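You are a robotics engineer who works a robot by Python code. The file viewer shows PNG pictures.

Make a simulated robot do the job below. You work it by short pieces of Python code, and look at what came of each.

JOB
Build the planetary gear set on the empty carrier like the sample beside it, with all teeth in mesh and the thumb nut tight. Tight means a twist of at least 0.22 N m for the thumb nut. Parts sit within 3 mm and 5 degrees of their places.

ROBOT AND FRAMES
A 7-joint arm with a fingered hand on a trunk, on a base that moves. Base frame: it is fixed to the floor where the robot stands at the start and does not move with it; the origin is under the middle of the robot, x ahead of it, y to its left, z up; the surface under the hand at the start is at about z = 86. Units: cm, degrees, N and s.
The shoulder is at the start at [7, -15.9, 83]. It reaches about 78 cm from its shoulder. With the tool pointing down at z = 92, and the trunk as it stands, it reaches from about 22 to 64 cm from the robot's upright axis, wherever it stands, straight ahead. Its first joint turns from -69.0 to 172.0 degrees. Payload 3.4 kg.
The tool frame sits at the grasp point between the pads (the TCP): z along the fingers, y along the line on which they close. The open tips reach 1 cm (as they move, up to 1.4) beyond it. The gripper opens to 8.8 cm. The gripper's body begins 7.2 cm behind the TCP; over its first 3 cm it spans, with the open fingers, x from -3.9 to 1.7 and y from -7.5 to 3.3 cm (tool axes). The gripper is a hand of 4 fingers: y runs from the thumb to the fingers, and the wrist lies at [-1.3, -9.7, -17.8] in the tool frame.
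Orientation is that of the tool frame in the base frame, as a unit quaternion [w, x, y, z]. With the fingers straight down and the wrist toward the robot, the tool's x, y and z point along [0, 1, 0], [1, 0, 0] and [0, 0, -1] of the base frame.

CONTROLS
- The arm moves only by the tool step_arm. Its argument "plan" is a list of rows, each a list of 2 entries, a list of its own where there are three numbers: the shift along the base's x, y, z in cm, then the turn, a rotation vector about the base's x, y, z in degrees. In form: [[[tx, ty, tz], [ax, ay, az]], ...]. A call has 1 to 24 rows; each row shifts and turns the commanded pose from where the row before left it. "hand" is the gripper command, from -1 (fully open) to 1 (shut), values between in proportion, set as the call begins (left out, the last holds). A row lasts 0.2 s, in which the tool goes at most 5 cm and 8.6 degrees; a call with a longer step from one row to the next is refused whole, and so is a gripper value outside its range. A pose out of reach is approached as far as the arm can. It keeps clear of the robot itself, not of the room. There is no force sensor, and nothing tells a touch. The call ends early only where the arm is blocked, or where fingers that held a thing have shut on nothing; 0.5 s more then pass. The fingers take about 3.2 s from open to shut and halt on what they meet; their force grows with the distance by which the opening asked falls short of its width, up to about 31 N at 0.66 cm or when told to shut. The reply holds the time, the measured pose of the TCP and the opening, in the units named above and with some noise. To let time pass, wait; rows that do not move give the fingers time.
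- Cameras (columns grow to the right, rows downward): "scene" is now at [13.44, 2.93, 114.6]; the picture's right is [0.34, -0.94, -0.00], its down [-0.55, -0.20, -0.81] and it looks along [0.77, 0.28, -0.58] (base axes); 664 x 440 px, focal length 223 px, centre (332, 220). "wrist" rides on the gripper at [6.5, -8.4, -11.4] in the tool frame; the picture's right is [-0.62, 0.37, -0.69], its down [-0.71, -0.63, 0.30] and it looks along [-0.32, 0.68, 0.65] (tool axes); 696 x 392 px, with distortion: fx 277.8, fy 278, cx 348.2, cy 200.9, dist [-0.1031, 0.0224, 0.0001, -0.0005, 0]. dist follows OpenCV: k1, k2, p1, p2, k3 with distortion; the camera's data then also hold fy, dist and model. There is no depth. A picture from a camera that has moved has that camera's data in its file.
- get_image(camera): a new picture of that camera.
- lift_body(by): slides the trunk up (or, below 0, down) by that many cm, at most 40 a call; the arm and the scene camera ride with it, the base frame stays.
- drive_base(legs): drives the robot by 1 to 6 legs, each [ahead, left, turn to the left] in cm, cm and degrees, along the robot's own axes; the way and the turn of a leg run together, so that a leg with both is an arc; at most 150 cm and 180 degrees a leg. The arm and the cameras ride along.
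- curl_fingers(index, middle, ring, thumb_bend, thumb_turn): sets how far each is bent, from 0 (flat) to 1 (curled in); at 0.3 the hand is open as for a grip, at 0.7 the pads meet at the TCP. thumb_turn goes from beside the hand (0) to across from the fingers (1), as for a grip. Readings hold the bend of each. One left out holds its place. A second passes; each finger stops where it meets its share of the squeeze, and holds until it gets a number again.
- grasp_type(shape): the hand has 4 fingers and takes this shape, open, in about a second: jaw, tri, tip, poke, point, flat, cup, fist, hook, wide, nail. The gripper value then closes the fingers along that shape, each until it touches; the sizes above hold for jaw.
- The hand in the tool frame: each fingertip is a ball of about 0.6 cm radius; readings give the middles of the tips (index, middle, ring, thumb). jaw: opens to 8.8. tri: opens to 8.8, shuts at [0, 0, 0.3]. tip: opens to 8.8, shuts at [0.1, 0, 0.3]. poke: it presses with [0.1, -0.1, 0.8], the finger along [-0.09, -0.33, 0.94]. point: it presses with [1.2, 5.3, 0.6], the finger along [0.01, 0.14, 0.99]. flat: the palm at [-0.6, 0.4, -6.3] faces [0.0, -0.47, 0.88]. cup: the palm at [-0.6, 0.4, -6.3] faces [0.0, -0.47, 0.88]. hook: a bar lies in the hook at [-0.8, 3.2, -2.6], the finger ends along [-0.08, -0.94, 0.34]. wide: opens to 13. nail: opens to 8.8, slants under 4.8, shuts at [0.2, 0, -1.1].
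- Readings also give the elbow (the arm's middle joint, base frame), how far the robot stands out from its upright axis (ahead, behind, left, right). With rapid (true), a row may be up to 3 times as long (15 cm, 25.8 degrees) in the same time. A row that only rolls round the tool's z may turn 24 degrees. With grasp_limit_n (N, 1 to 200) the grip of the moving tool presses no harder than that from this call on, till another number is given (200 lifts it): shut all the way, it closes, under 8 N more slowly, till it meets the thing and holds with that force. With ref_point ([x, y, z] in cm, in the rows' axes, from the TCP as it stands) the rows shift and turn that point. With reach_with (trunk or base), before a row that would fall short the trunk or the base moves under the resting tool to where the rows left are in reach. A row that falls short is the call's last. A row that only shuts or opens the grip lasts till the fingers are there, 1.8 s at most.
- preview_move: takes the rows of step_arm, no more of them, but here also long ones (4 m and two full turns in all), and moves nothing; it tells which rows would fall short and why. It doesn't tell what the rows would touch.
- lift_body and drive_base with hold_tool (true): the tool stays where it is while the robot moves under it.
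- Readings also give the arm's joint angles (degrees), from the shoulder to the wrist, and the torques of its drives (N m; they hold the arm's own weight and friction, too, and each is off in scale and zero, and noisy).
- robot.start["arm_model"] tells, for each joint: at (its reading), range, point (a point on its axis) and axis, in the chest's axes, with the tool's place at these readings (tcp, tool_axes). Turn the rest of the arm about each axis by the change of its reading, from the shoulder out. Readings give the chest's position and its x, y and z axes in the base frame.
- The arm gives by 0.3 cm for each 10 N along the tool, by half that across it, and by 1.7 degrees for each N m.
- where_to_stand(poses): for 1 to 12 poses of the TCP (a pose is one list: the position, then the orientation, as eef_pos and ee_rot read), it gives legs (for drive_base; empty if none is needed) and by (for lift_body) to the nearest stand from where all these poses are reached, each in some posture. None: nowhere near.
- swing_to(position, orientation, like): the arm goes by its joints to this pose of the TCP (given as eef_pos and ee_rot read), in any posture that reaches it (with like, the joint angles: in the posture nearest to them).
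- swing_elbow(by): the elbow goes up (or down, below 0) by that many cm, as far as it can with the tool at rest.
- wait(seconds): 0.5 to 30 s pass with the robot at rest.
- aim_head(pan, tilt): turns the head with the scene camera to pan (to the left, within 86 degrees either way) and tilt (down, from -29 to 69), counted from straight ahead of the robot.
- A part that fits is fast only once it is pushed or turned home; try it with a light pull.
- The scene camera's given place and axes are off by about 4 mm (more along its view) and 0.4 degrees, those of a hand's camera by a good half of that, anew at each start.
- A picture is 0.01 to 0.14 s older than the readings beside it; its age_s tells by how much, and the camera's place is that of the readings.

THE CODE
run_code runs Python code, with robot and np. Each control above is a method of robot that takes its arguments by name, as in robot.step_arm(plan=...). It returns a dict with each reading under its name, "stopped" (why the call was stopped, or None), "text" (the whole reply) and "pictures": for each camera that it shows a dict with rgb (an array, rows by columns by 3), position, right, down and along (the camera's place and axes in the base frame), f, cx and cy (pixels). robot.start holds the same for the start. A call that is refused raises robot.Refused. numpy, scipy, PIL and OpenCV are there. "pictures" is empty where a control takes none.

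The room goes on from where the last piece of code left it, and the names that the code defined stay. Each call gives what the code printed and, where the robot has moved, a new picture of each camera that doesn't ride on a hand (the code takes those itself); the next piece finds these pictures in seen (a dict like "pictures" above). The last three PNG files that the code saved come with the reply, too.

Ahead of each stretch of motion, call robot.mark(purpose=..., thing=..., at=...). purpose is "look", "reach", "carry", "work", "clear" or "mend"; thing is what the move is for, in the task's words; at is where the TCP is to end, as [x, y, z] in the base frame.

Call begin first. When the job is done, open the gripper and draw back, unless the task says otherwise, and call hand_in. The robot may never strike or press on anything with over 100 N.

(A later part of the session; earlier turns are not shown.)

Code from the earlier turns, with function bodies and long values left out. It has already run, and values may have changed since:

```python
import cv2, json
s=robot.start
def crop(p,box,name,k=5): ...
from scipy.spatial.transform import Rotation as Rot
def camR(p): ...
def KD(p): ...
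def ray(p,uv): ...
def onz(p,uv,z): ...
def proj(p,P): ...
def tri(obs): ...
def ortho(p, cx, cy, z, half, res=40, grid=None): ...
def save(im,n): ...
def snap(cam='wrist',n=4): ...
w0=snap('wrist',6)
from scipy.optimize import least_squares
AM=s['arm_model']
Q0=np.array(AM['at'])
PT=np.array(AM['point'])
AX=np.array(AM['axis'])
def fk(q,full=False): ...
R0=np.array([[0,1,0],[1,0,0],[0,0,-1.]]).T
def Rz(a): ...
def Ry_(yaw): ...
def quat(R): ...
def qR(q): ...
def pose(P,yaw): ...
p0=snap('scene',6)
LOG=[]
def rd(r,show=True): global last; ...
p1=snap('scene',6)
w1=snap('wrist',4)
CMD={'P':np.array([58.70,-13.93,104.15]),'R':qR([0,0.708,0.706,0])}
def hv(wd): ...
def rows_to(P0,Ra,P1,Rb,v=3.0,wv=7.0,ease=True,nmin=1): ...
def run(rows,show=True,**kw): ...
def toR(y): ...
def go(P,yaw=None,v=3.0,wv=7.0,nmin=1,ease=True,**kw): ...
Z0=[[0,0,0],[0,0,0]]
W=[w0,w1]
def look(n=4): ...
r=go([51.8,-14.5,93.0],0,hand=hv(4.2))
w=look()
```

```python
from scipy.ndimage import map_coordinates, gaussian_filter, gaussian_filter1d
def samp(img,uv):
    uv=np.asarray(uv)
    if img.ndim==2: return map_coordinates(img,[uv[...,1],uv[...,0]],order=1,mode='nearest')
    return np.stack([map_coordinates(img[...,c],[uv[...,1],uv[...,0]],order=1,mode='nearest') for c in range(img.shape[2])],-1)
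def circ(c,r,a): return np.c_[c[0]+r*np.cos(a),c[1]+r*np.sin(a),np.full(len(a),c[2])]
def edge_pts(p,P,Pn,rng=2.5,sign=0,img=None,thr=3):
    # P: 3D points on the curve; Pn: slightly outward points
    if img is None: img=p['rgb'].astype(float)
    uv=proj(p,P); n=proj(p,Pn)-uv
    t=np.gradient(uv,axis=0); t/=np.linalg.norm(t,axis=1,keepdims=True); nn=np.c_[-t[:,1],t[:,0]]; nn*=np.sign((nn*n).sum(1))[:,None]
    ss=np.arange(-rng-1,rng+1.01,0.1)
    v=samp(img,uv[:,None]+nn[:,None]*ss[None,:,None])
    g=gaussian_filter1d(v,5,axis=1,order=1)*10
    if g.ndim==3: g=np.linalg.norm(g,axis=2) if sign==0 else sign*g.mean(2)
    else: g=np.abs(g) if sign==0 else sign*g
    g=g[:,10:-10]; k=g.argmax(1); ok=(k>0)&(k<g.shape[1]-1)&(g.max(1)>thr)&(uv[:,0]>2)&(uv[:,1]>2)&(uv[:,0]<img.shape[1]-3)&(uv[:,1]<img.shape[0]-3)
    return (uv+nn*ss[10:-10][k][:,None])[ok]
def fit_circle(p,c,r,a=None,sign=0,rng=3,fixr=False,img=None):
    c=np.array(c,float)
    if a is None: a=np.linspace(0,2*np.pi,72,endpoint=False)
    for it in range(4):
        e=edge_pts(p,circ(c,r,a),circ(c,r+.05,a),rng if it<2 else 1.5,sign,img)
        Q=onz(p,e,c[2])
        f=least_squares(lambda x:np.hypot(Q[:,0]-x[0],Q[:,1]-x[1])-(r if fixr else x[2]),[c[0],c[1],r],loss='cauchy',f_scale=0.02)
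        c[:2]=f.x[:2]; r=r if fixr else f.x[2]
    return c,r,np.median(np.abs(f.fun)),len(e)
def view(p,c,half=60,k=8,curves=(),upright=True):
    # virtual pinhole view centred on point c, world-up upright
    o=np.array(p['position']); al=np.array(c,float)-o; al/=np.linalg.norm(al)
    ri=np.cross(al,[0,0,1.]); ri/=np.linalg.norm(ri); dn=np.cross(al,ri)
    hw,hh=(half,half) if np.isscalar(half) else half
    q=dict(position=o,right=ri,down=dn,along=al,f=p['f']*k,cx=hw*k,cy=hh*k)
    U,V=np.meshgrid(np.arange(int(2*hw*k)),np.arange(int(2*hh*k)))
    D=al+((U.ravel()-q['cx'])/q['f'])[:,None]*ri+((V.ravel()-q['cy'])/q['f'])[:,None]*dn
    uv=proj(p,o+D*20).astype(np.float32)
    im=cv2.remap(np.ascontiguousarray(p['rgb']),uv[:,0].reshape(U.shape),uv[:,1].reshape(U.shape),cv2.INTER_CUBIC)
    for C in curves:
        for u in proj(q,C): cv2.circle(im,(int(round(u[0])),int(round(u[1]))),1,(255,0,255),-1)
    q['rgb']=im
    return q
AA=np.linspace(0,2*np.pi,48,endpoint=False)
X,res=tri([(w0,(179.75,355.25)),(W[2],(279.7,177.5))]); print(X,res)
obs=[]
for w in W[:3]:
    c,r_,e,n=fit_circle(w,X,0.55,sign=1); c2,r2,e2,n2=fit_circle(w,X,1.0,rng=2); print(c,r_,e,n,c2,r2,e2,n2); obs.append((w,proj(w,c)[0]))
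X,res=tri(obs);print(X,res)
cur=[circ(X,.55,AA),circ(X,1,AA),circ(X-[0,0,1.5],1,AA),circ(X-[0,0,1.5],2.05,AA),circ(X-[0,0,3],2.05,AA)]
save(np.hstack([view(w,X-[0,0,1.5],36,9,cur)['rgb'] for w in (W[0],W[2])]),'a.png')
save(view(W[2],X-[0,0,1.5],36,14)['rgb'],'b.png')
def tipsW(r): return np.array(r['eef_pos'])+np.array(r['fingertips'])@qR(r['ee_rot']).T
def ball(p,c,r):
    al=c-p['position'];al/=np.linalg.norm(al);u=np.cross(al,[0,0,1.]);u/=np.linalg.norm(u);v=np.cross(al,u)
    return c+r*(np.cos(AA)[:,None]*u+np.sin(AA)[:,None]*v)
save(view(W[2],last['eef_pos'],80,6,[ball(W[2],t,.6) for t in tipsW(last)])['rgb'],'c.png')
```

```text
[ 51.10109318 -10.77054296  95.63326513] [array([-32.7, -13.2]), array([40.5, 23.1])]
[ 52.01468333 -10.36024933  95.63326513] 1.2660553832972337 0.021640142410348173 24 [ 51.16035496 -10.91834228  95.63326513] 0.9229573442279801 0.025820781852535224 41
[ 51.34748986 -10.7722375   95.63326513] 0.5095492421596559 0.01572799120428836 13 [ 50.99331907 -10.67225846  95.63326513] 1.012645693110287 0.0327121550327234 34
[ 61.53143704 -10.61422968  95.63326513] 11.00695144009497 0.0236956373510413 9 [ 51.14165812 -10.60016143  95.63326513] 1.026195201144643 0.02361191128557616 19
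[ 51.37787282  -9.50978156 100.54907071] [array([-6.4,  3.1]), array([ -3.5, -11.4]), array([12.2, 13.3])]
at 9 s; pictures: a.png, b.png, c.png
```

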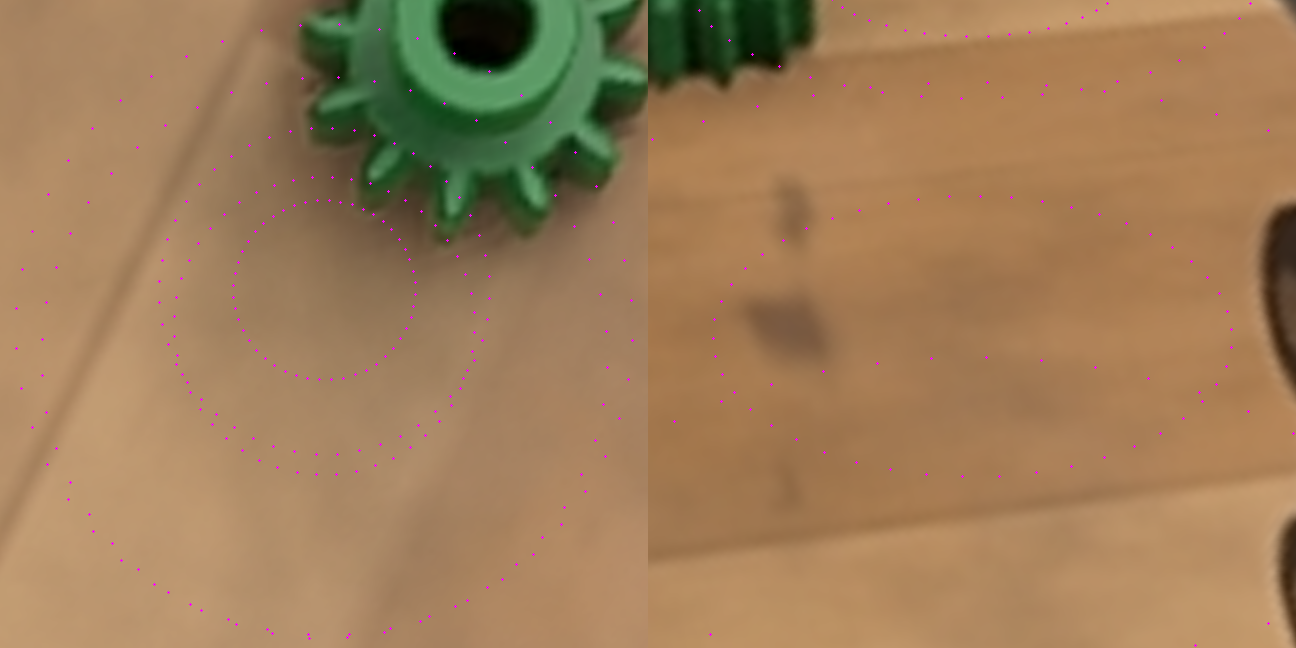

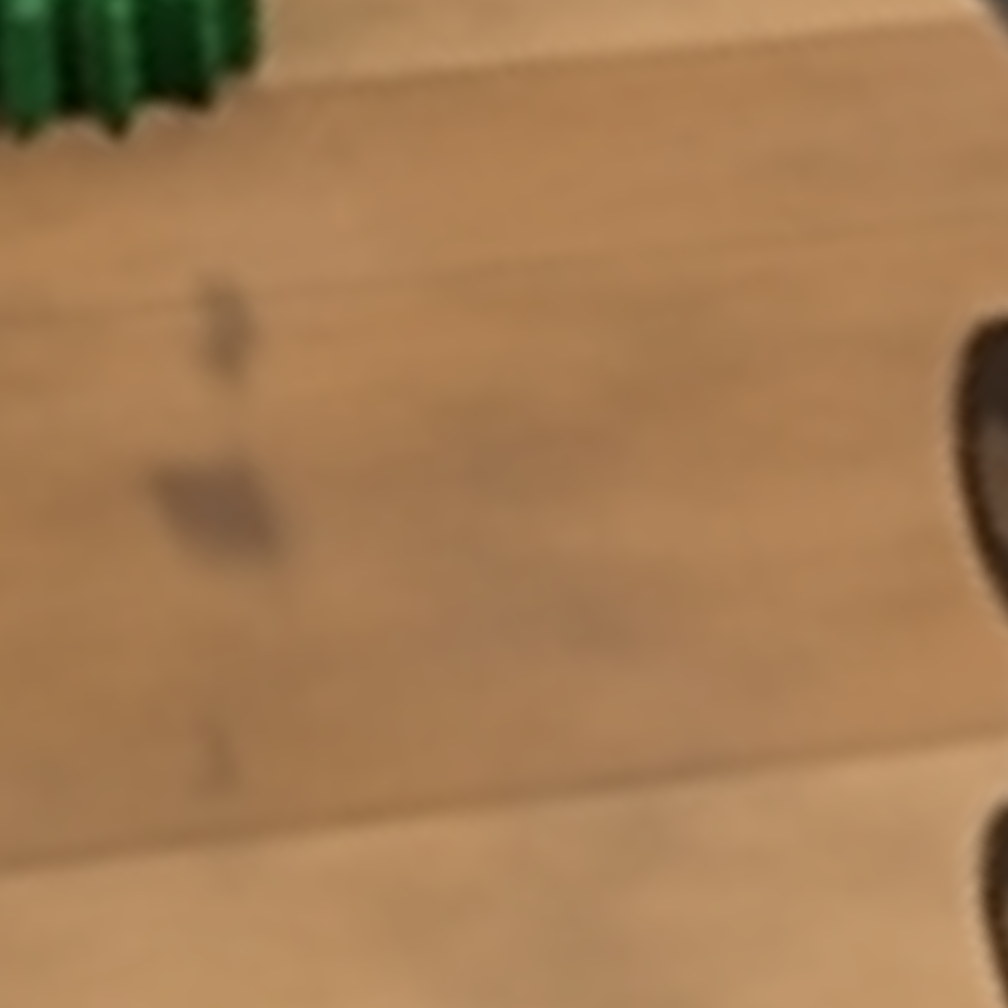

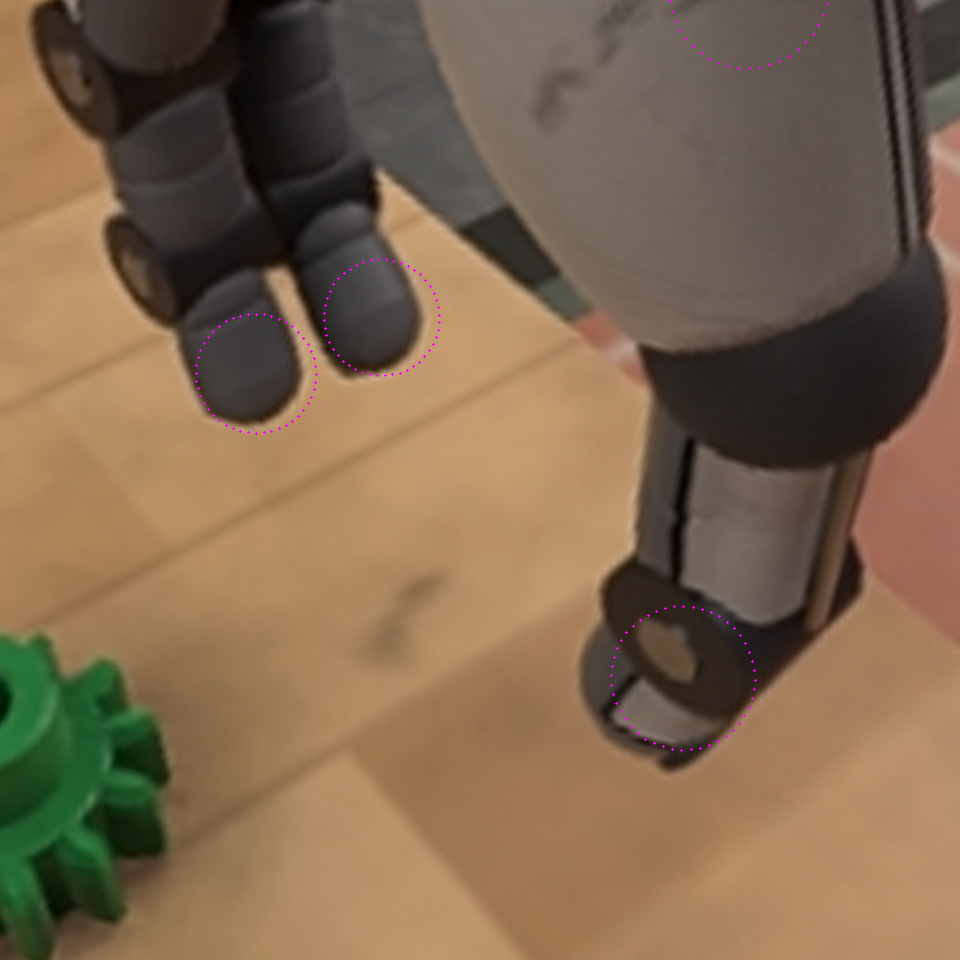

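```python
p2=snap('scene',6); w=look()
a=ortho(p1,68,35,87,(30,58),10,5);b=ortho(p2,68,35,87,(30,58),10,5)
save(np.vstack([a,b]),'a.png')
X=onz(w,(279.7,177.5),89); print(X, onz(p2,(422.5,321.5),88),onz(p1,(441,343),88))
c,r_,e,n=fit_circle(w,X,0.55,sign=1); c2,r2,e2,n2=fit_circle(w,X,1.0,rng=2); print(c,r_,e,n,c2,r2,e2,n2)
X0=onz(w0,(179.75,355.25),89);print(fit_circle(w0,X0,0.55,sign=1),fit_circle(w0,X0,1,rng=2))
X=c
cur=[circ(X,.55,AA),circ(X,1,AA),circ(X-[0,0,1.5],1,AA),circ(X-[0,0,1.5],2.05,AA),circ(X-[0,0,3],2.05,AA)]
save(view(w,X-[0,0,1.5],36,14,cur)['rgb'],'b.png')
def hp(im):
    g=cv2.cvtColor(im,cv2.COLOR_RGB2GRAY).astype(np.float32); return gaussian_filter(g,1.5)-gaussian_filter(g,10)
for z in np.arange(85.4,86.8,0.2):
    out=[]
    for cx,cy in[(62,-3),(70,-11),(55,0),(70,3)]:
        A=hp(ortho(W[1],cx,cy,z,4,20));B=hp(ortho(w,cx,cy,z,4,20)); out.append(np.corrcoef(A.ravel(),B.ravel())[0,1])
    print(round(z,2),np.round(out,3))
save(np.hstack([ortho(q,62,-8,86,(16,14),22,5) for q in(W[1],w)]),'c.png')
```

```text
W 3 [ 43.44  -7.67 104.26]
[55.678857   -9.75482697 89.        ] [55.70269789 -9.56267862 88.        ] [ 51.03329652 -14.3903189   88.        ]
[55.63548842 -9.81714559 89.        ] 0.5112850249000611 0.0059719425125632775 72 [55.63996113 -9.82834898 89.        ] 1.0152953154570905 0.01004590671090122 68
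(array([ 51.81485921, -14.55416927,  89.        ]), np.float64(0.5519526123065325), np.float64(0.008485285730890635), 72) (array([ 51.82789902, -14.53253904,  89.        ]), np.float64(0.9721676360854355), np.float64(0.008533898136427132), 67)
85.4 [ 0.343  0.611  0.19  -0.023]
85.6 [0.742 0.882 0.268 0.045]
85.8 [0.946 0.925 0.289 0.111]
86.0 [0.774 0.67  0.239 0.128]
86.2 [0.433 0.35  0.143 0.1  ]
86.4 [0.163 0.173 0.06  0.069]
86.6 [-0.025  0.122  0.011  0.04 ]
at 9 s; pictures: a.png, b.png, c.png
```

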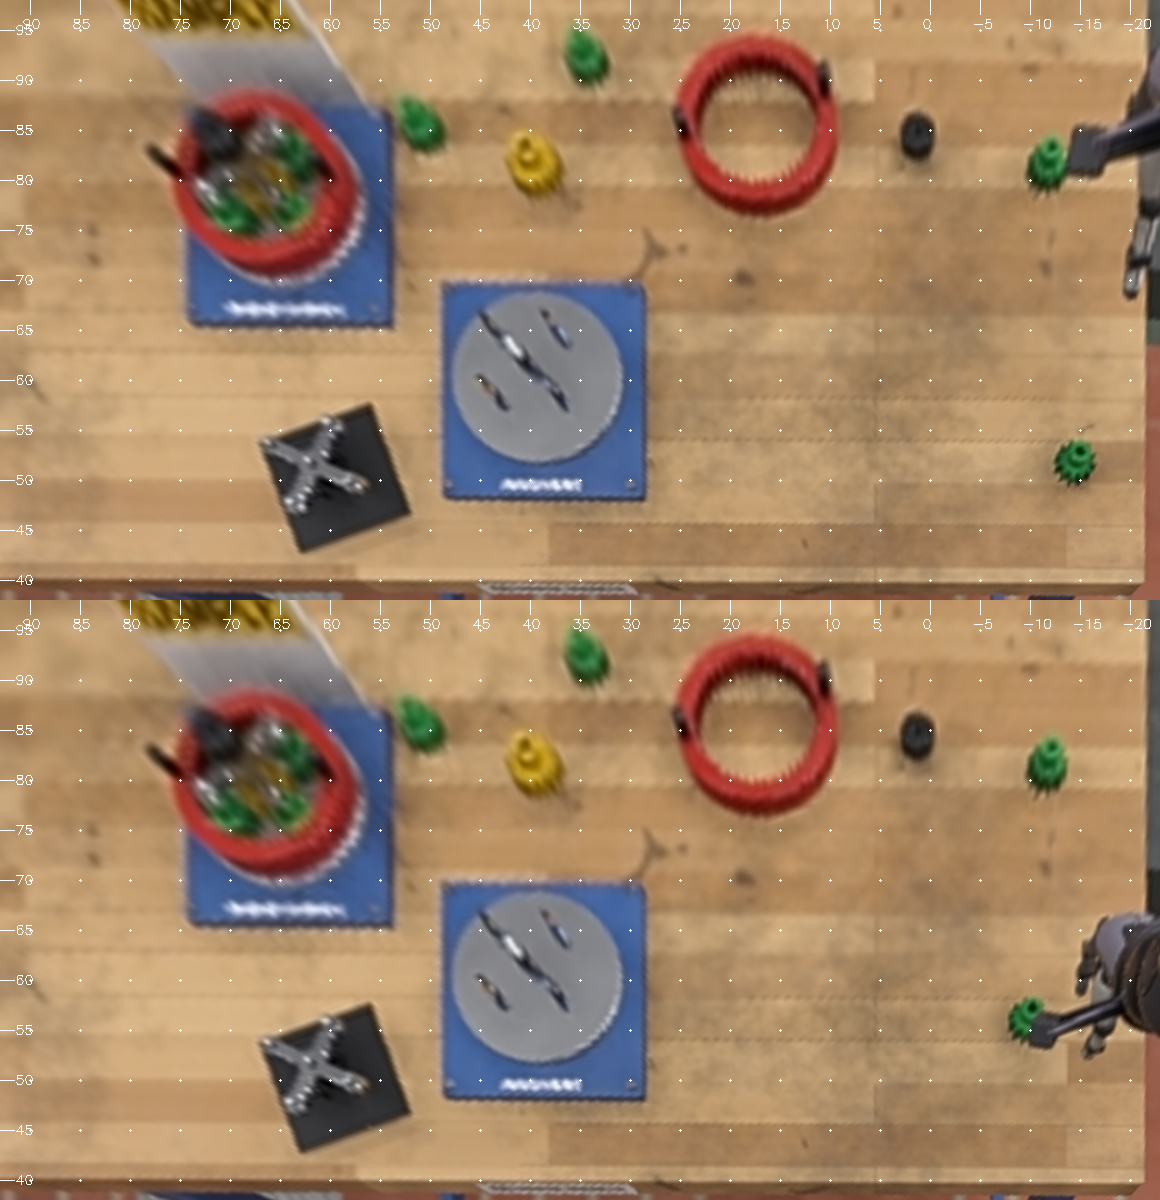

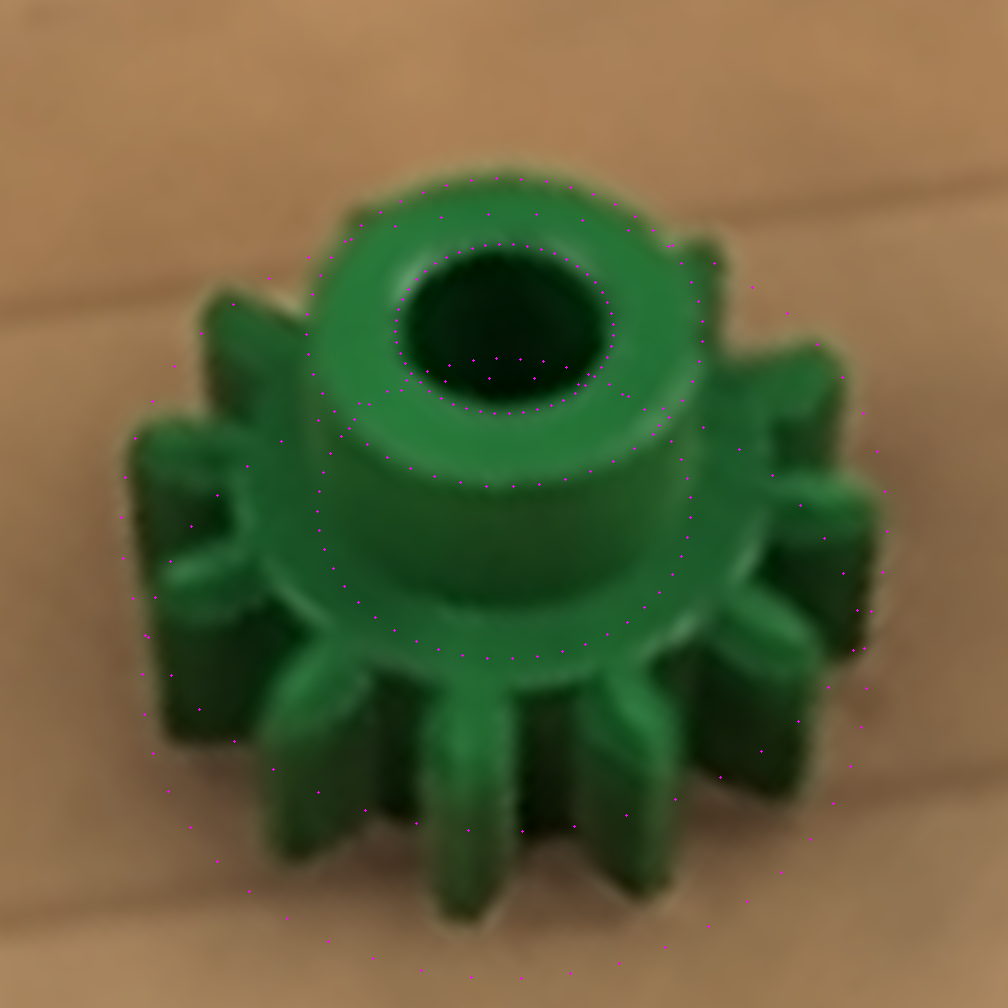

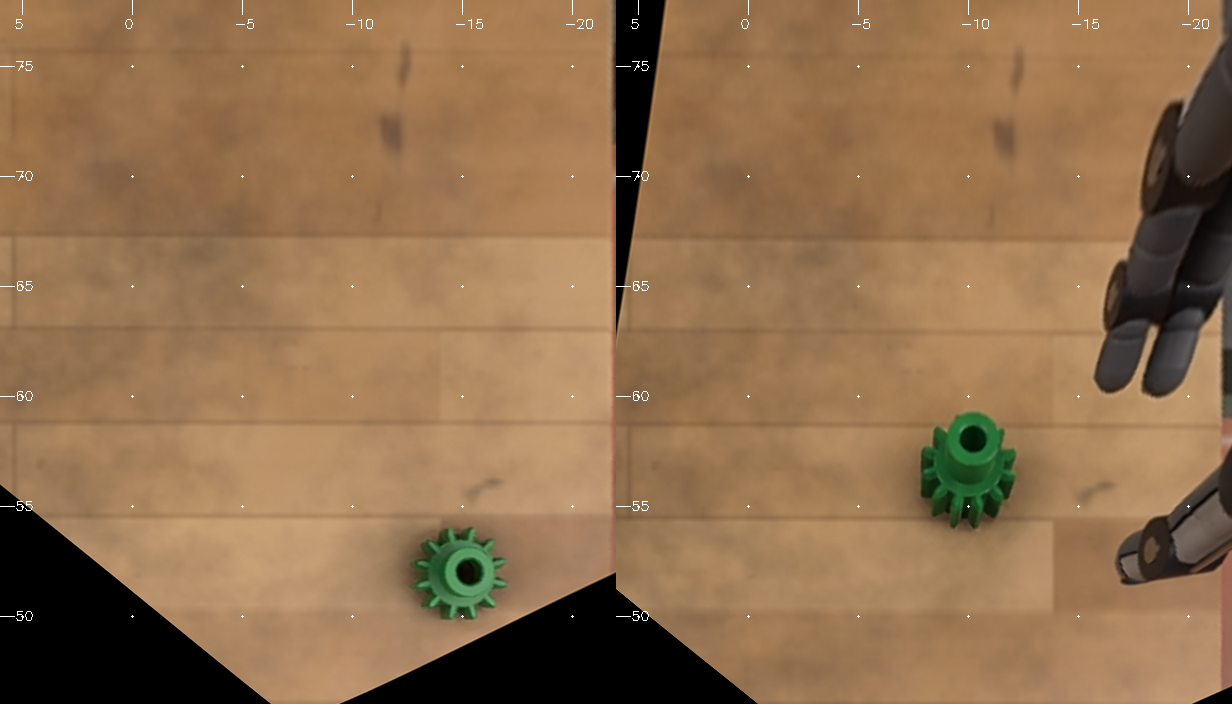

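```python
ZT=85.78
def cyl(r,z0,z1,n=40,c=(0,0)):
    a=np.linspace(0,2*np.pi,n,endpoint=False); return np.vstack([circ([c[0],c[1],z0],r,a),circ([c[0],c[1],z1],r,a)])
def gear_parts(g):
    parts=[cyl(g['rr'],0,g['hf']),cyl(g['rh'],0,g['H'])]
    pts=[]
    for r_,w_ in[(g['rr']-.1,g['w0']),(g['rp'],g['w1']),(g['ra'],g['w2'])]:
        for sg in(-1,1):
            pts+=[[r_,sg*w_,g['ch']],[r_,sg*w_,g['hf']-g['ch']],[min(r_,g['ra']-g['cr']),sg*w_*.3,0],[min(r_,g['ra']-g['cr']),sg*w_*.3,g['hf']]]
    pts=np.array(pts)
    return parts+[pts@Rz(360*i/g['N']).T for i in range(g['N'])]
def place(parts,m):
    R=Rot.from_rotvec(np.radians([m.get('tx',0),m.get('ty',0),0])).as_matrix()@Rz(m.get('yaw',0)); t=np.array([m['x'],m['y'],m['z']])
    return [P@R.T+t for P in parts]
def hulls(p,parts):
    out=[]
    for P in parts:
        uv=proj(p,P); idx=cv2.convexHull(uv.astype(np.float32),returnPoints=False).ravel(); out.append(uv[idx])
    return out
def sdf(H,pts,each=False):
    D=[]
    for h in H:
        e=np.roll(h,-1,0)-h; L=np.linalg.norm(e,axis=1); k=L>1e-3; n=np.c_[e[:,1],-e[:,0]][k]/L[k][:,None]
        D.append(((pts[:,None]-h[k][None])*n[None]).sum(2).max(1))
    return np.array(D) if each else np.min(D,0)
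def contour(H,step=1.0):
    P=[];N=[]
    for i,h in enumerate(H):
        e=np.roll(h,-1,0)-h; L=np.linalg.norm(e,axis=1); cs=np.r_[0,np.cumsum(L)]
        t=np.arange(step/2,cs[-1],step); k=np.searchsorted(cs,t,side='right')-1
        P.append(h[k]+e[k]*((t-cs[k])/L[k])[:,None]); N.append(np.c_[e[k,1],-e[k,0]]/L[k][:,None])
    P=np.vstack(P);N=np.vstack(N); ok=sdf(H,P)>-0.02
    return P[ok],N[ok]
def find_edges(img,uv,nn,rng,thr=4,sign=0):
    ss=np.arange(-rng-1,rng+1.01,0.1)
    v=samp(img,uv[:,None]+nn[:,None]*ss[None,:,None])
    g=gaussian_filter1d(v,5,axis=1,order=1)*10
    g=np.linalg.norm(g,axis=2) if g.ndim==3 else (np.abs(g) if sign==0 else g*sign)
    g=g[:,10:-10]; k=g.argmax(1); ok=(k>0)&(k<g.shape[1]-1)&(g.max(1)>thr)&(uv[:,0]>2)&(uv[:,1]>2)&(uv[:,0]<img.shape[1]-3)&(uv[:,1]<img.shape[0]-3)
    return uv+nn*ss[10:-10][k][:,None],ok
def isgreen(c): return (c[...,1]>1.25*c[...,0])&(c[...,1]>1.2*c[...,2])
def isyellow(c): return (c[...,1]>1.9*c[...,2])&(c[...,1]>0.6*c[...,0])&(c[...,0]>c[...,1])
def isred(c): return (c[...,0]>2*c[...,1])&(c[...,0]>2*c[...,2])
def fit_model(ps,m,free,partsf=gear_parts,col=isgreen,circs=None,occ=None,rngs=(4,3,2,1.5,1.2),prior=None,verbose=True):
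    m=dict(m); m0=dict(m)
    if isinstance(ps,dict): ps=[ps]
    for rng in rngs:
        E=[];EC=[]
        for p in ps:
            img=p['rgb'].astype(float)
            uv,nn=contour(hulls(p,place(partsf(m),m))); e,ok=find_edges(img,uv,nn,rng)
            if col: ok&=col(samp(img,e-1.5*nn))&~col(samp(img,e+2*nn))
            O=occ(p) if occ else None
            if O: ok&=sdf(O,e)>0
            E.append(e[ok]); ec=[]
            for (r_,z_) in (circs(m) if circs else []):
                uv,nn=contour(hulls(p,place([cyl(r_,z_,z_,60)[:60]],m))); e,ok=find_edges(img,uv,nn,rng)
                if O: ok&=sdf(O,e)>0
                ec.append(e[ok])
            EC.append(ec)
        def f(x):
            mm=dict(m); mm.update(zip(free,x)); P=place(partsf(mm),mm); res=[]
            for p,e,ec in zip(ps,E,EC):
                res.append(sdf(hulls(p,P),e))
                for (r_,z_),e2 in zip(circs(mm) if circs else [],ec): res.append(sdf(hulls(p,place([cyl(r_,z_,z_,60)[:60]],mm)),e2))
            r=np.concatenate(res); r=np.sign(r)*0.35*np.sqrt(np.log1p((r/0.35)**2))
            if prior: r=np.r_[r,[(mm[k]-m0[k])/sg*0.5 for k,sg in prior.items()]]
            return r
        x0=np.array([m[k] for k in free],float)
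        sc=np.array([10. if k in('yaw','tx','ty') else 1. for k in free])
        def jac(x): 
            f0=f(x); return np.array([(f(x+np.eye(len(x))[i]*sc[i]*1e-3)-f0)/(sc[i]*1e-3) for i in range(len(x))]).T
        sol=least_squares(f,x0,jac=jac,x_scale=sc,max_nfev=12); m.update(zip(free,map(float,sol.x)))
    sd=np.sqrt(np.diag(np.linalg.pinv(sol.jac.T@sol.jac)))*0.5
    if verbose: print(' '.join('%s=%.2f(%.2f)'%(k,m[k],d) for k,d in zip(free,sd)),'| n',len(sol.fun),'rms %.2f'%np.sqrt(np.mean(sol.fun**2)))
    m['_n']=len(sol.fun); m['_rms']=float(np.sqrt(np.mean(sol.fun**2))); m['_E']=E
    return m
gc=lambda m:[(m['rb'],m['H']),(m['rh'],m['H'])]
def overlay(p,ms,c,half=36,k=12):
    q=view(p,c,half,k)
    for m,pf,cf in ms:
        uv,_=contour(hulls(q,place(pf(m),m)),6)
        for u in uv: cv2.circle(q['rgb'],(int(round(u[0])),int(round(u[1]))),1,(255,0,255),-1)
        for (r_,z_) in (cf(m) if cf else []):
            for u in proj(q,place([cyl(r_,z_,z_,60)[:60]],m)[0]): cv2.circle(q['rgb'],(int(round(u[0])),int(round(u[1]))),1,(0,255,255),-1)
    return q['rgb']
PL=dict(N=12,rr=1.42,rp=1.8,ra=2.07,w0=.22,w1=.2,w2=.09,ch=.25,cr=.08,hf=1.6,H=2.65,rh=1.02,rb=.52)
def init_yaw(p,m,col,partsf=gear_parts):
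    best=[]
    img=col(p['rgb'].astype(float)).astype(float)
    for y in np.arange(0,360/m['N'],360/m['N']/15):
        mm=dict(m,yaw=y); uv,nn=contour(hulls(p,place(partsf(mm),mm)))
        best.append(((samp(img,uv-nn)-samp(img,uv+nn)).mean(),y))
    return dict(m,yaw=max(best)[1])
c=onz(w,proj(w,X)[0],ZT+2.65)
m=init_yaw(w,dict(PL,x=c[0],y=c[1],z=ZT),isgreen)
m=fit_model(w,m,['x','y','yaw','H'],circs=gc)
m=fit_model(w,m,['x','y','yaw','H','hf','ra','rr','w0','w1','w2','ch','cr','rh','rb'],circs=gc,prior=dict(w0=.05,ch=.1,cr=.05,w2=.03),rngs=(2,1.5,1.2))
save(overlay(w,[(m,gear_parts,lambda m:gc(m)+[(m['rh'],m['hf']),(m['rr'],m['hf'])])],c-[0,0,1.3]),'a.png')
```

```text
x=56.01(0.01) y=-9.87(0.00) yaw=13.88(0.19) H=2.78(0.01) | n 314 rms 0.25
x=56.01(0.02) y=-9.87(0.01) yaw=13.71(0.18) H=2.76(0.03) hf=1.62(0.05) ra=2.06(0.01) rr=1.45(0.02) w0=0.25(0.03) w1=0.22(0.02) w2=0.09(0.01) ch=0.20(0.03) cr=0.10(0.03) rh=1.04(0.01) rb=0.53(0.01) | n 322 rms 0.20
at 9 s; pictures: a.png
```

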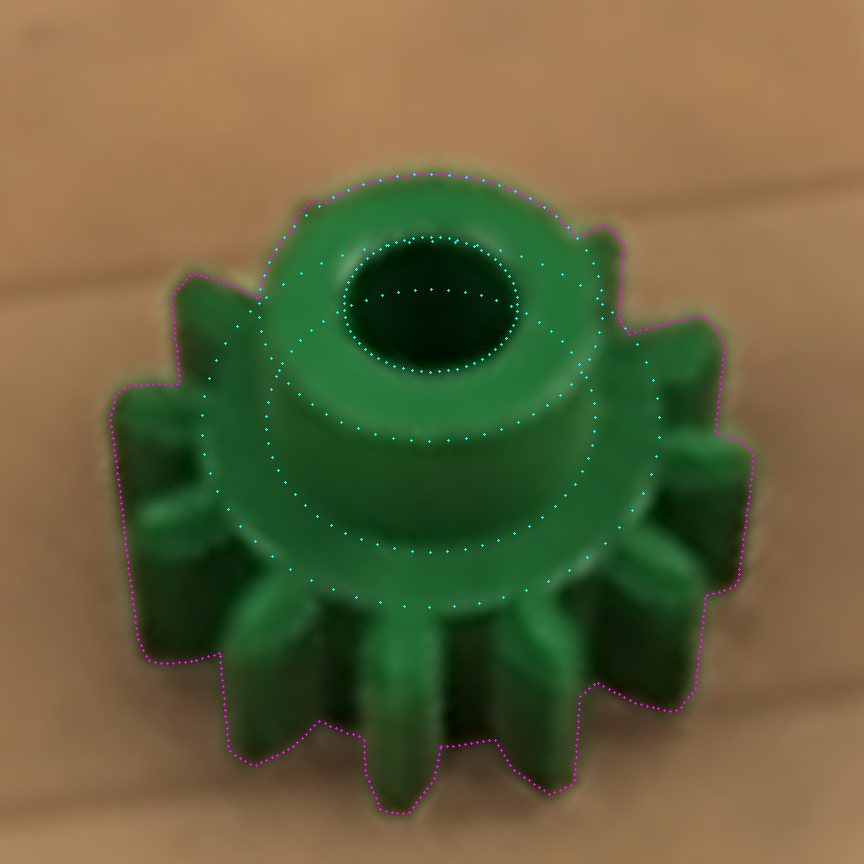

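```python
PL.update({k:round(m[k],3) for k in PL if k!='N'}); PL['H']=2.78
mA=m
def smooth_path(wps,v=3.0,wv=7.0,rad=2.0,vend=0.8):
    # waypoints (P,R) -> rows along a corner-rounded path with eased ends
    Ps=[CMD['P']]+[np.array(a,float) for a,b in wps]; Rs=[CMD['R']]
    for a,b in wps: Rs.append(Rs[-1] if b is None else toR(b))
    rv=[np.zeros(3)]
    for i in range(1,len(Rs)): rv.append(rv[-1]+np.degrees(Rot.from_matrix(Rs[i]@Rs[i-1].T).as_rotvec()))
    k=v/wv; X=np.c_[np.array(Ps),np.array(rv)*k]
    nrm=lambda d:np.maximum(np.linalg.norm(d[...,:3],axis=-1),np.linalg.norm(d[...,3:],axis=-1))
    D=[X[0]]
    for i in range(1,len(X)-1):
        a,b=X[i-1]-X[i],X[i+1]-X[i]; A=X[i]+a*min(.5,rad/max(nrm(a),1e-6)); B=X[i]+b*min(.5,rad/max(nrm(b),1e-6))
        for t in np.linspace(0,1,12): D.append((1-t)**2*A+2*t*(1-t)*X[i]+t*t*B)
    D.append(X[-1]); D=np.array(D); cs=np.r_[0,np.cumsum(nrm(np.diff(D,axis=0)))]; L=cs[-1]
    n=1
    while True:
        i=np.arange(n); st=np.minimum(v,vend*(1+np.minimum(i,n-1-i)))
        if st.sum()>=L: break
        n+=1
    t=np.r_[0,np.cumsum(st)]*L/st.sum(); S=np.array([np.interp(t,cs,D[:,j]) for j in range(6)]).T; d=np.diff(S,axis=0)
    rows=[[x[:3].tolist(),(x[3:]/k).tolist()] for x in d]
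    R=CMD['R']
    for a,b in rows[:-1]: R=Rot.from_rotvec(np.radians(b)).as_matrix()@R
    rows[-1][1]=np.degrees(Rot.from_matrix(Rs[-1]@R.T).as_rotvec()).tolist()
    return rows
def path(wps,v=3.0,wv=7.0,rad=2.0,vend=0.8,**kw): return run(smooth_path(wps,v,wv,rad,vend),**kw)
def balls(w): return [ball(w,t,.6) for t in tipsW(w['rd'])]
robot.mark(purpose='reach',thing='first planet gear',at=[55.9,-10.0,88.5])
r=path([([55.92,-9.99,91.2],0),([55.92,-9.99,89.1],0)],v=2.4,hand=hv(3.4))
w=look(); save(view(w,[56,-9.9,88],70,7,balls(w))['rgb'],'a.png')
```

```text
t 10.7 pos [55.93, -9.79, 89.05] yaw,ty,tx [-0.16  0.16  0.  ] w 3.35 stop None elbow [30.87, -11.84, 132.12]
   q [126.9, -8.1, 2.5, 100.8, 13.1, 11.2, -4.7] tau [11.77, 1.95, -0.76, -4.01, -0.17, 0.45, -0.07]
   tips [[0.79, 2.31, 0.31], [-0.66, 2.31, 0.32], [-2.07, -0.59, -4.69], [-0.05, -2.35, 0.37]] [0.55, 0.55, 0.95, 0.56, 1.0]
   err [ 0.01  0.2  -0.05] [-0.    0.16 -0.16]
W 4 [ 47.42  -3.27 100.6 ]
at 11 s; pictures: scene, a.png
```

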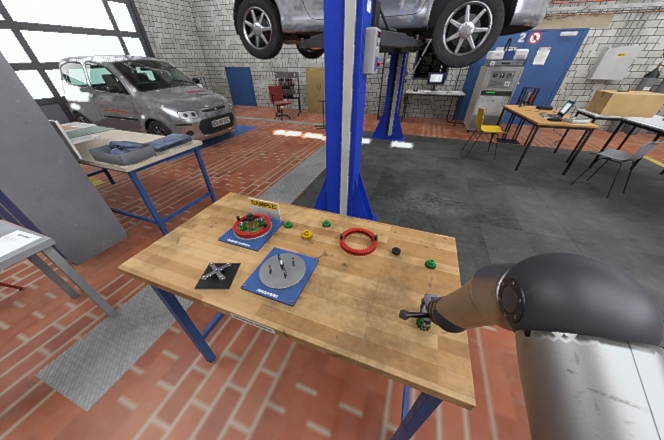

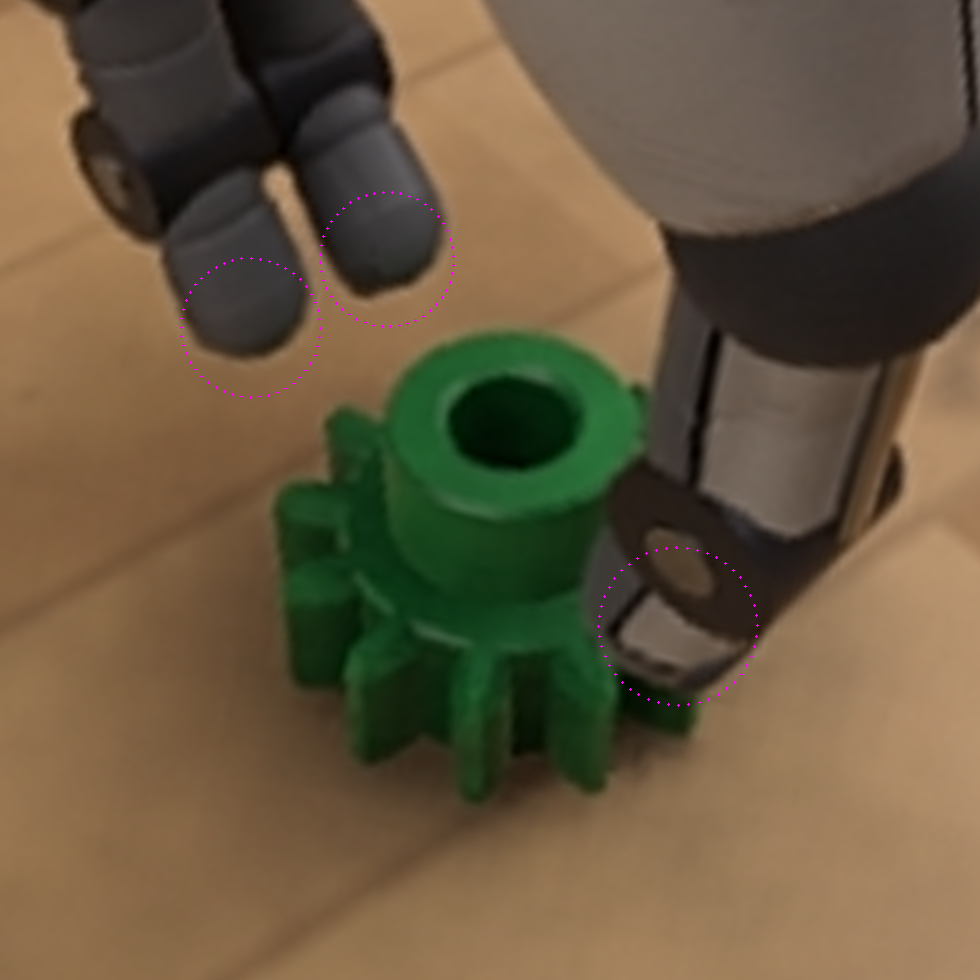

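```python
def orth(R): U,_,V=np.linalg.svd(R); return U@V
for q in W:
    Rt=qR(q['rd']['ee_rot']); print((Rt.T@(q['position']-np.array(q['rd']['eef_pos']))).round(2), np.degrees(Rot.from_matrix(Rt.T@orth(camR(q))).as_rotvec()).round(2),q['age_s'])
w=look()
RC=qR(s['ee_rot']).T@orth(camR(W[0])); TC=qR(s['ee_rot']).T@(W[0]['position']-np.array(s['eef_pos']))
def tcp(w):
    R=orth(camR(w))@RC.T; return w['position']-R@TC,R
def eul(R): return Rot.from_matrix(R@R0.T).as_euler('zyx',degrees=True).round(2)
def tipsP(w): P,R=tcp(w); return P+np.array(w['rd']['fingertips'])@R.T
def balls(w): return [ball(w,t,.6) for t in tipsP(w)]
def occ(w):
    P,R=tcp(w); t=np.array(w['rd']['fingertips']); out=[]
    for a,b,ra,rb in[(t[3],t[3]+[0,-1.1,-1.2],.75,.95),(t[3]+[0,-1.1,-1.2],[0,-4,-4],.95,1.15),([0,-4,-4],[0,-4,-7],1.15,2.4)]:
        out.append(np.vstack([ball(w,P+R@np.array(a),ra),ball(w,P+R@np.array(b),rb)]))
    return hulls(w,out)
print(tcp(w)[0],eul(tcp(w)[1]),CMD['P'])
m=fit_model(W[4],mA,['x','y','yaw'],circs=gc,occ=occ)
m=fit_model(w,mA,['x','y','yaw'],circs=gc,occ=occ)
m2=fit_model(w,mA,['x','y','z','yaw'],circs=gc,occ=occ)
m2=fit_model([W[3],w],mA,['x','y','z','yaw'],circs=gc,occ=occ)
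save(view(w,[56,-9.9,88],70,7,balls(w))['rgb'],'a.png')
```

```text
[  6.5   -8.35 -11.36] [-44.89  43.73 128.41] 0.038
[  6.51  -8.34 -11.34] [-44.95  43.76 128.38] 0.028
[  6.46  -8.39 -11.17] [-44.89  43.65 128.46] 0.034
[  6.46  -8.39 -11.17] [-44.89  43.65 128.46] 0.034
[  6.5   -8.56 -11.53] [-44.99  43.81 128.3 ] 0.05
W 5 [ 47.42  -3.27 100.6 ]
[55.74213023 -9.79871595 89.23923785] [-0.11  0.07 -0.08] [55.92 -9.99 89.1 ]
x=56.16(0.00) y=-10.22(0.00) yaw=15.40(0.21) | n 284 rms 0.33
x=56.16(0.00) y=-10.21(0.00) yaw=15.27(0.21) | n 282 rms 0.33
x=55.89(0.01) y=-10.02(0.01) z=86.12(0.02) yaw=13.82(0.15) | n 326 rms 0.21
x=56.02(0.02) y=-9.88(0.00) z=85.76(0.02) yaw=13.74(0.17) | n 374 rms 0.24
at 11 s; pictures: a.png
```

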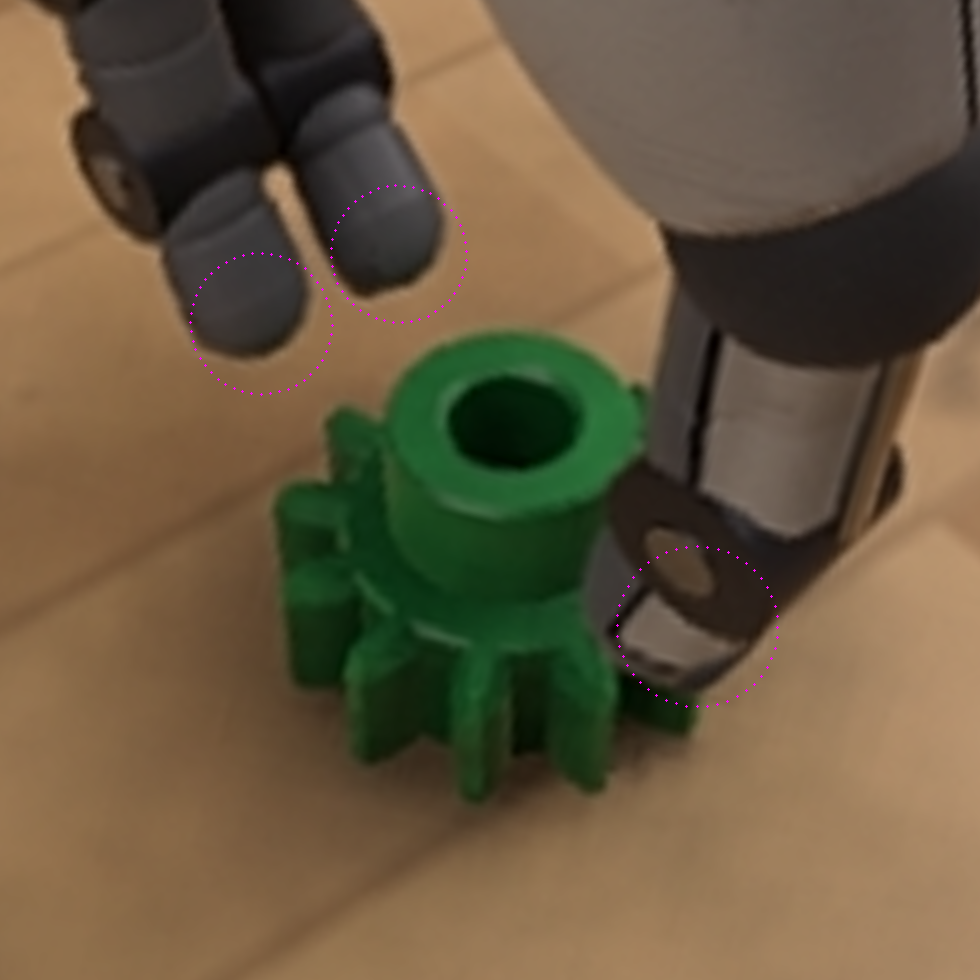

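```python
for i in range(2):
    r=rd(robot.wait(seconds=0.5)); w=look(); print(tcp(w)[0].round(2),eul(tcp(w)[1]),r['chest position'],r['chest axes'])
    m2=fit_model(w,dict(mA,x=55.9,y=-10.0,z=86.1),['x','y','z','yaw'],circs=gc,occ=occ)
for L in LOG: print(L['eef_pos'],(np.array(L['chest axes']).T@fk(L['joint angles'])[0]+L['chest position']).round(2))
```

```text
t 11.2 pos [55.91, -9.8, 89.03] yaw,ty,tx [-0.    0.08  0.08] w 3.35 stop None elbow [30.87, -11.84, 132.12]
   q [126.8, -8.1, 2.5, 100.8, 13.0, 11.2, -4.7] tau [12.42, 1.72, -1.14, -3.8, -0.05, 0.42, -0.01]
   tips [[0.79, 2.31, 0.31], [-0.66, 2.31, 0.32], [-2.07, -0.59, -4.69], [-0.05, -2.35, 0.37]] [0.55, 0.55, 0.95, 0.56, 1.0]
W 6 [ 47.39  -3.28 100.58]
[55.71 -9.81 89.22] [-0.1   0.07 -0.07] [0.03, -0.04, 117.78] [[1.0, 0.0, -0.0008], [0.0, 1.0, 0.0006], [0.0008, -0.0006, 1.0]]
x=55.88(0.01) y=-10.01(0.01) z=86.14(0.02) yaw=13.74(0.15) | n 339 rms 0.22
t 11.7 pos [55.91, -9.8, 89.04] yaw,ty,tx [-0.16  0.08  0.08] w 3.35 stop None elbow [30.87, -11.84, 132.12]
   q [126.9, -8.1, 2.5, 100.8, 13.0, 11.2, -4.7] tau [12.33, 1.26, -1.16, -3.72, -0.1, 0.38, 0.0]
   tips [[0.79, 2.31, 0.31], [-0.66, 2.31, 0.32], [-2.07, -0.59, -4.69], [-0.05, -2.35, 0.37]] [0.55, 0.55, 0.95, 0.56, 1.0]
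W 7 [ 47.39  -3.28 100.59]
[55.71 -9.81 89.23] [-0.11  0.07 -0.07] [0.03, -0.04, 117.78] [[1.0, 0.0, -0.0008], [0.0, 1.0, 0.0006], [0.0008, -0.0006, 1.0]]
x=55.88(0.01) y=-10.01(0.01) z=86.14(0.02) yaw=13.73(0.15) | n 338 rms 0.23
[58.69, -13.94, 104.12] [ 58.65 -13.71 104.27]
[58.68, -13.94, 104.17] [ 58.62 -13.71 104.25]
[51.8, -14.14, 93.07] [ 51.74 -14.06  93.25]
[55.93, -9.79, 89.05] [55.78 -9.65 89.29]
[55.91, -9.8, 89.03] [55.73 -9.65 89.21]
[55.91, -9.8, 89.04] [55.78 -9.65 89.3 ]
at 12 s; pictures: scene
```

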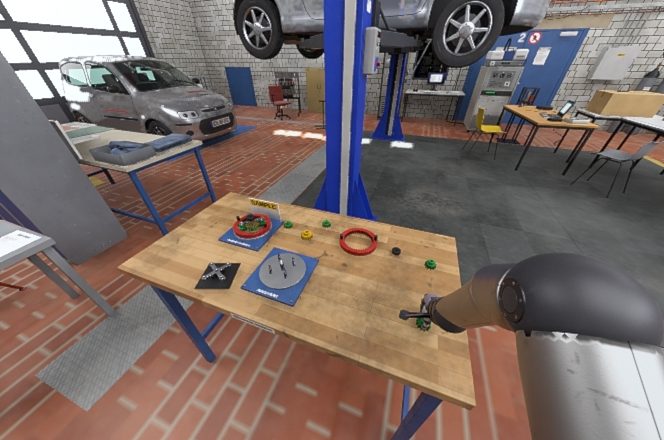

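```python
r=go([55.95,-10.22,88.62],0)
r=run([Z0],hand=1,grasp_limit_n=12)
w=look(); P,R=tcp(w); print(P.round(2))
g0=P+[0.15,0.03,-2.6]
m=fit_model(w,dict(mA,x=g0[0],y=g0[1],z=g0[2]),['x','y','z','yaw'],circs=gc,occ=occ,rngs=(5,4,3,2,1.5,1.2))
m2=fit_model(w,dict(m,tx=0,ty=0),['x','y','z','yaw','tx','ty'],circs=gc,occ=occ,rngs=(2,1.5,1.2))
xyz=lambda m:np.array([m['x'],m['y'],m['z']])
print('in tool',R.T@(xyz(m)-P),R.T@(xyz(m2)-P))
save(overlay(w,[(m2,gear_parts,gc)],P-[0,0,.7],60,8),'a.png')
```

```text
t 12.3 pos [55.9, -9.93, 88.64] yaw,ty,tx [-0.16  0.08  0.08] w 3.35 stop None elbow [31.28, -12.2, 131.82]
   q [126.0, -7.6, 2.4, 100.4, 12.7, 11.6, -4.8] tau [11.64, 1.53, -0.73, -3.98, -0.17, 0.46, -0.06]
   tips [[0.79, 2.31, 0.31], [-0.66, 2.31, 0.32], [-2.07, -0.59, -4.69], [-0.05, -2.35, 0.37]] [0.55, 0.55, 0.95, 0.56, 1.0]
   err [-0.05  0.29  0.02] [ 0.08  0.08 -0.16]
t 14.4 pos [55.91, -9.93, 88.63] yaw,ty,tx [-0.    0.08  0.08] w 1.41 stop None elbow [31.28, -12.2, 131.82]
   q [126.0, -7.6, 2.4, 100.4, 12.7, 11.7, -4.9] tau [11.95, 1.33, -0.83, -3.9, -0.01, 0.35, 0.06]
   tips [[0.67, 1.23, 0.25], [-0.75, 1.08, 0.25], [-2.09, -0.57, -5.26], [-0.03, -1.31, 0.2]] [0.63, 0.66, 0.99, 0.64, 1.0]
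   err [-0.04  0.29  0.01] [ 0.08  0.08 -0.  ]
W 8 [47.61 -3.64 99.95]
[ 55.93 -10.14  88.58]
x=56.40(0.02) y=-9.95(0.01) z=86.02(0.02) yaw=36.57(0.19) | n 293 rms 0.26
x=56.42(0.02) y=-9.94(0.01) z=85.99(0.02) yaw=37.02(0.25) tx=1.08(0.22) ty=0.28(0.25) | n 288 rms 0.23
in tool [0.18739698 0.46829816 2.55175155] [0.19974958 0.48317467 2.58507372]
at 14 s; pictures: scene, a.png
```

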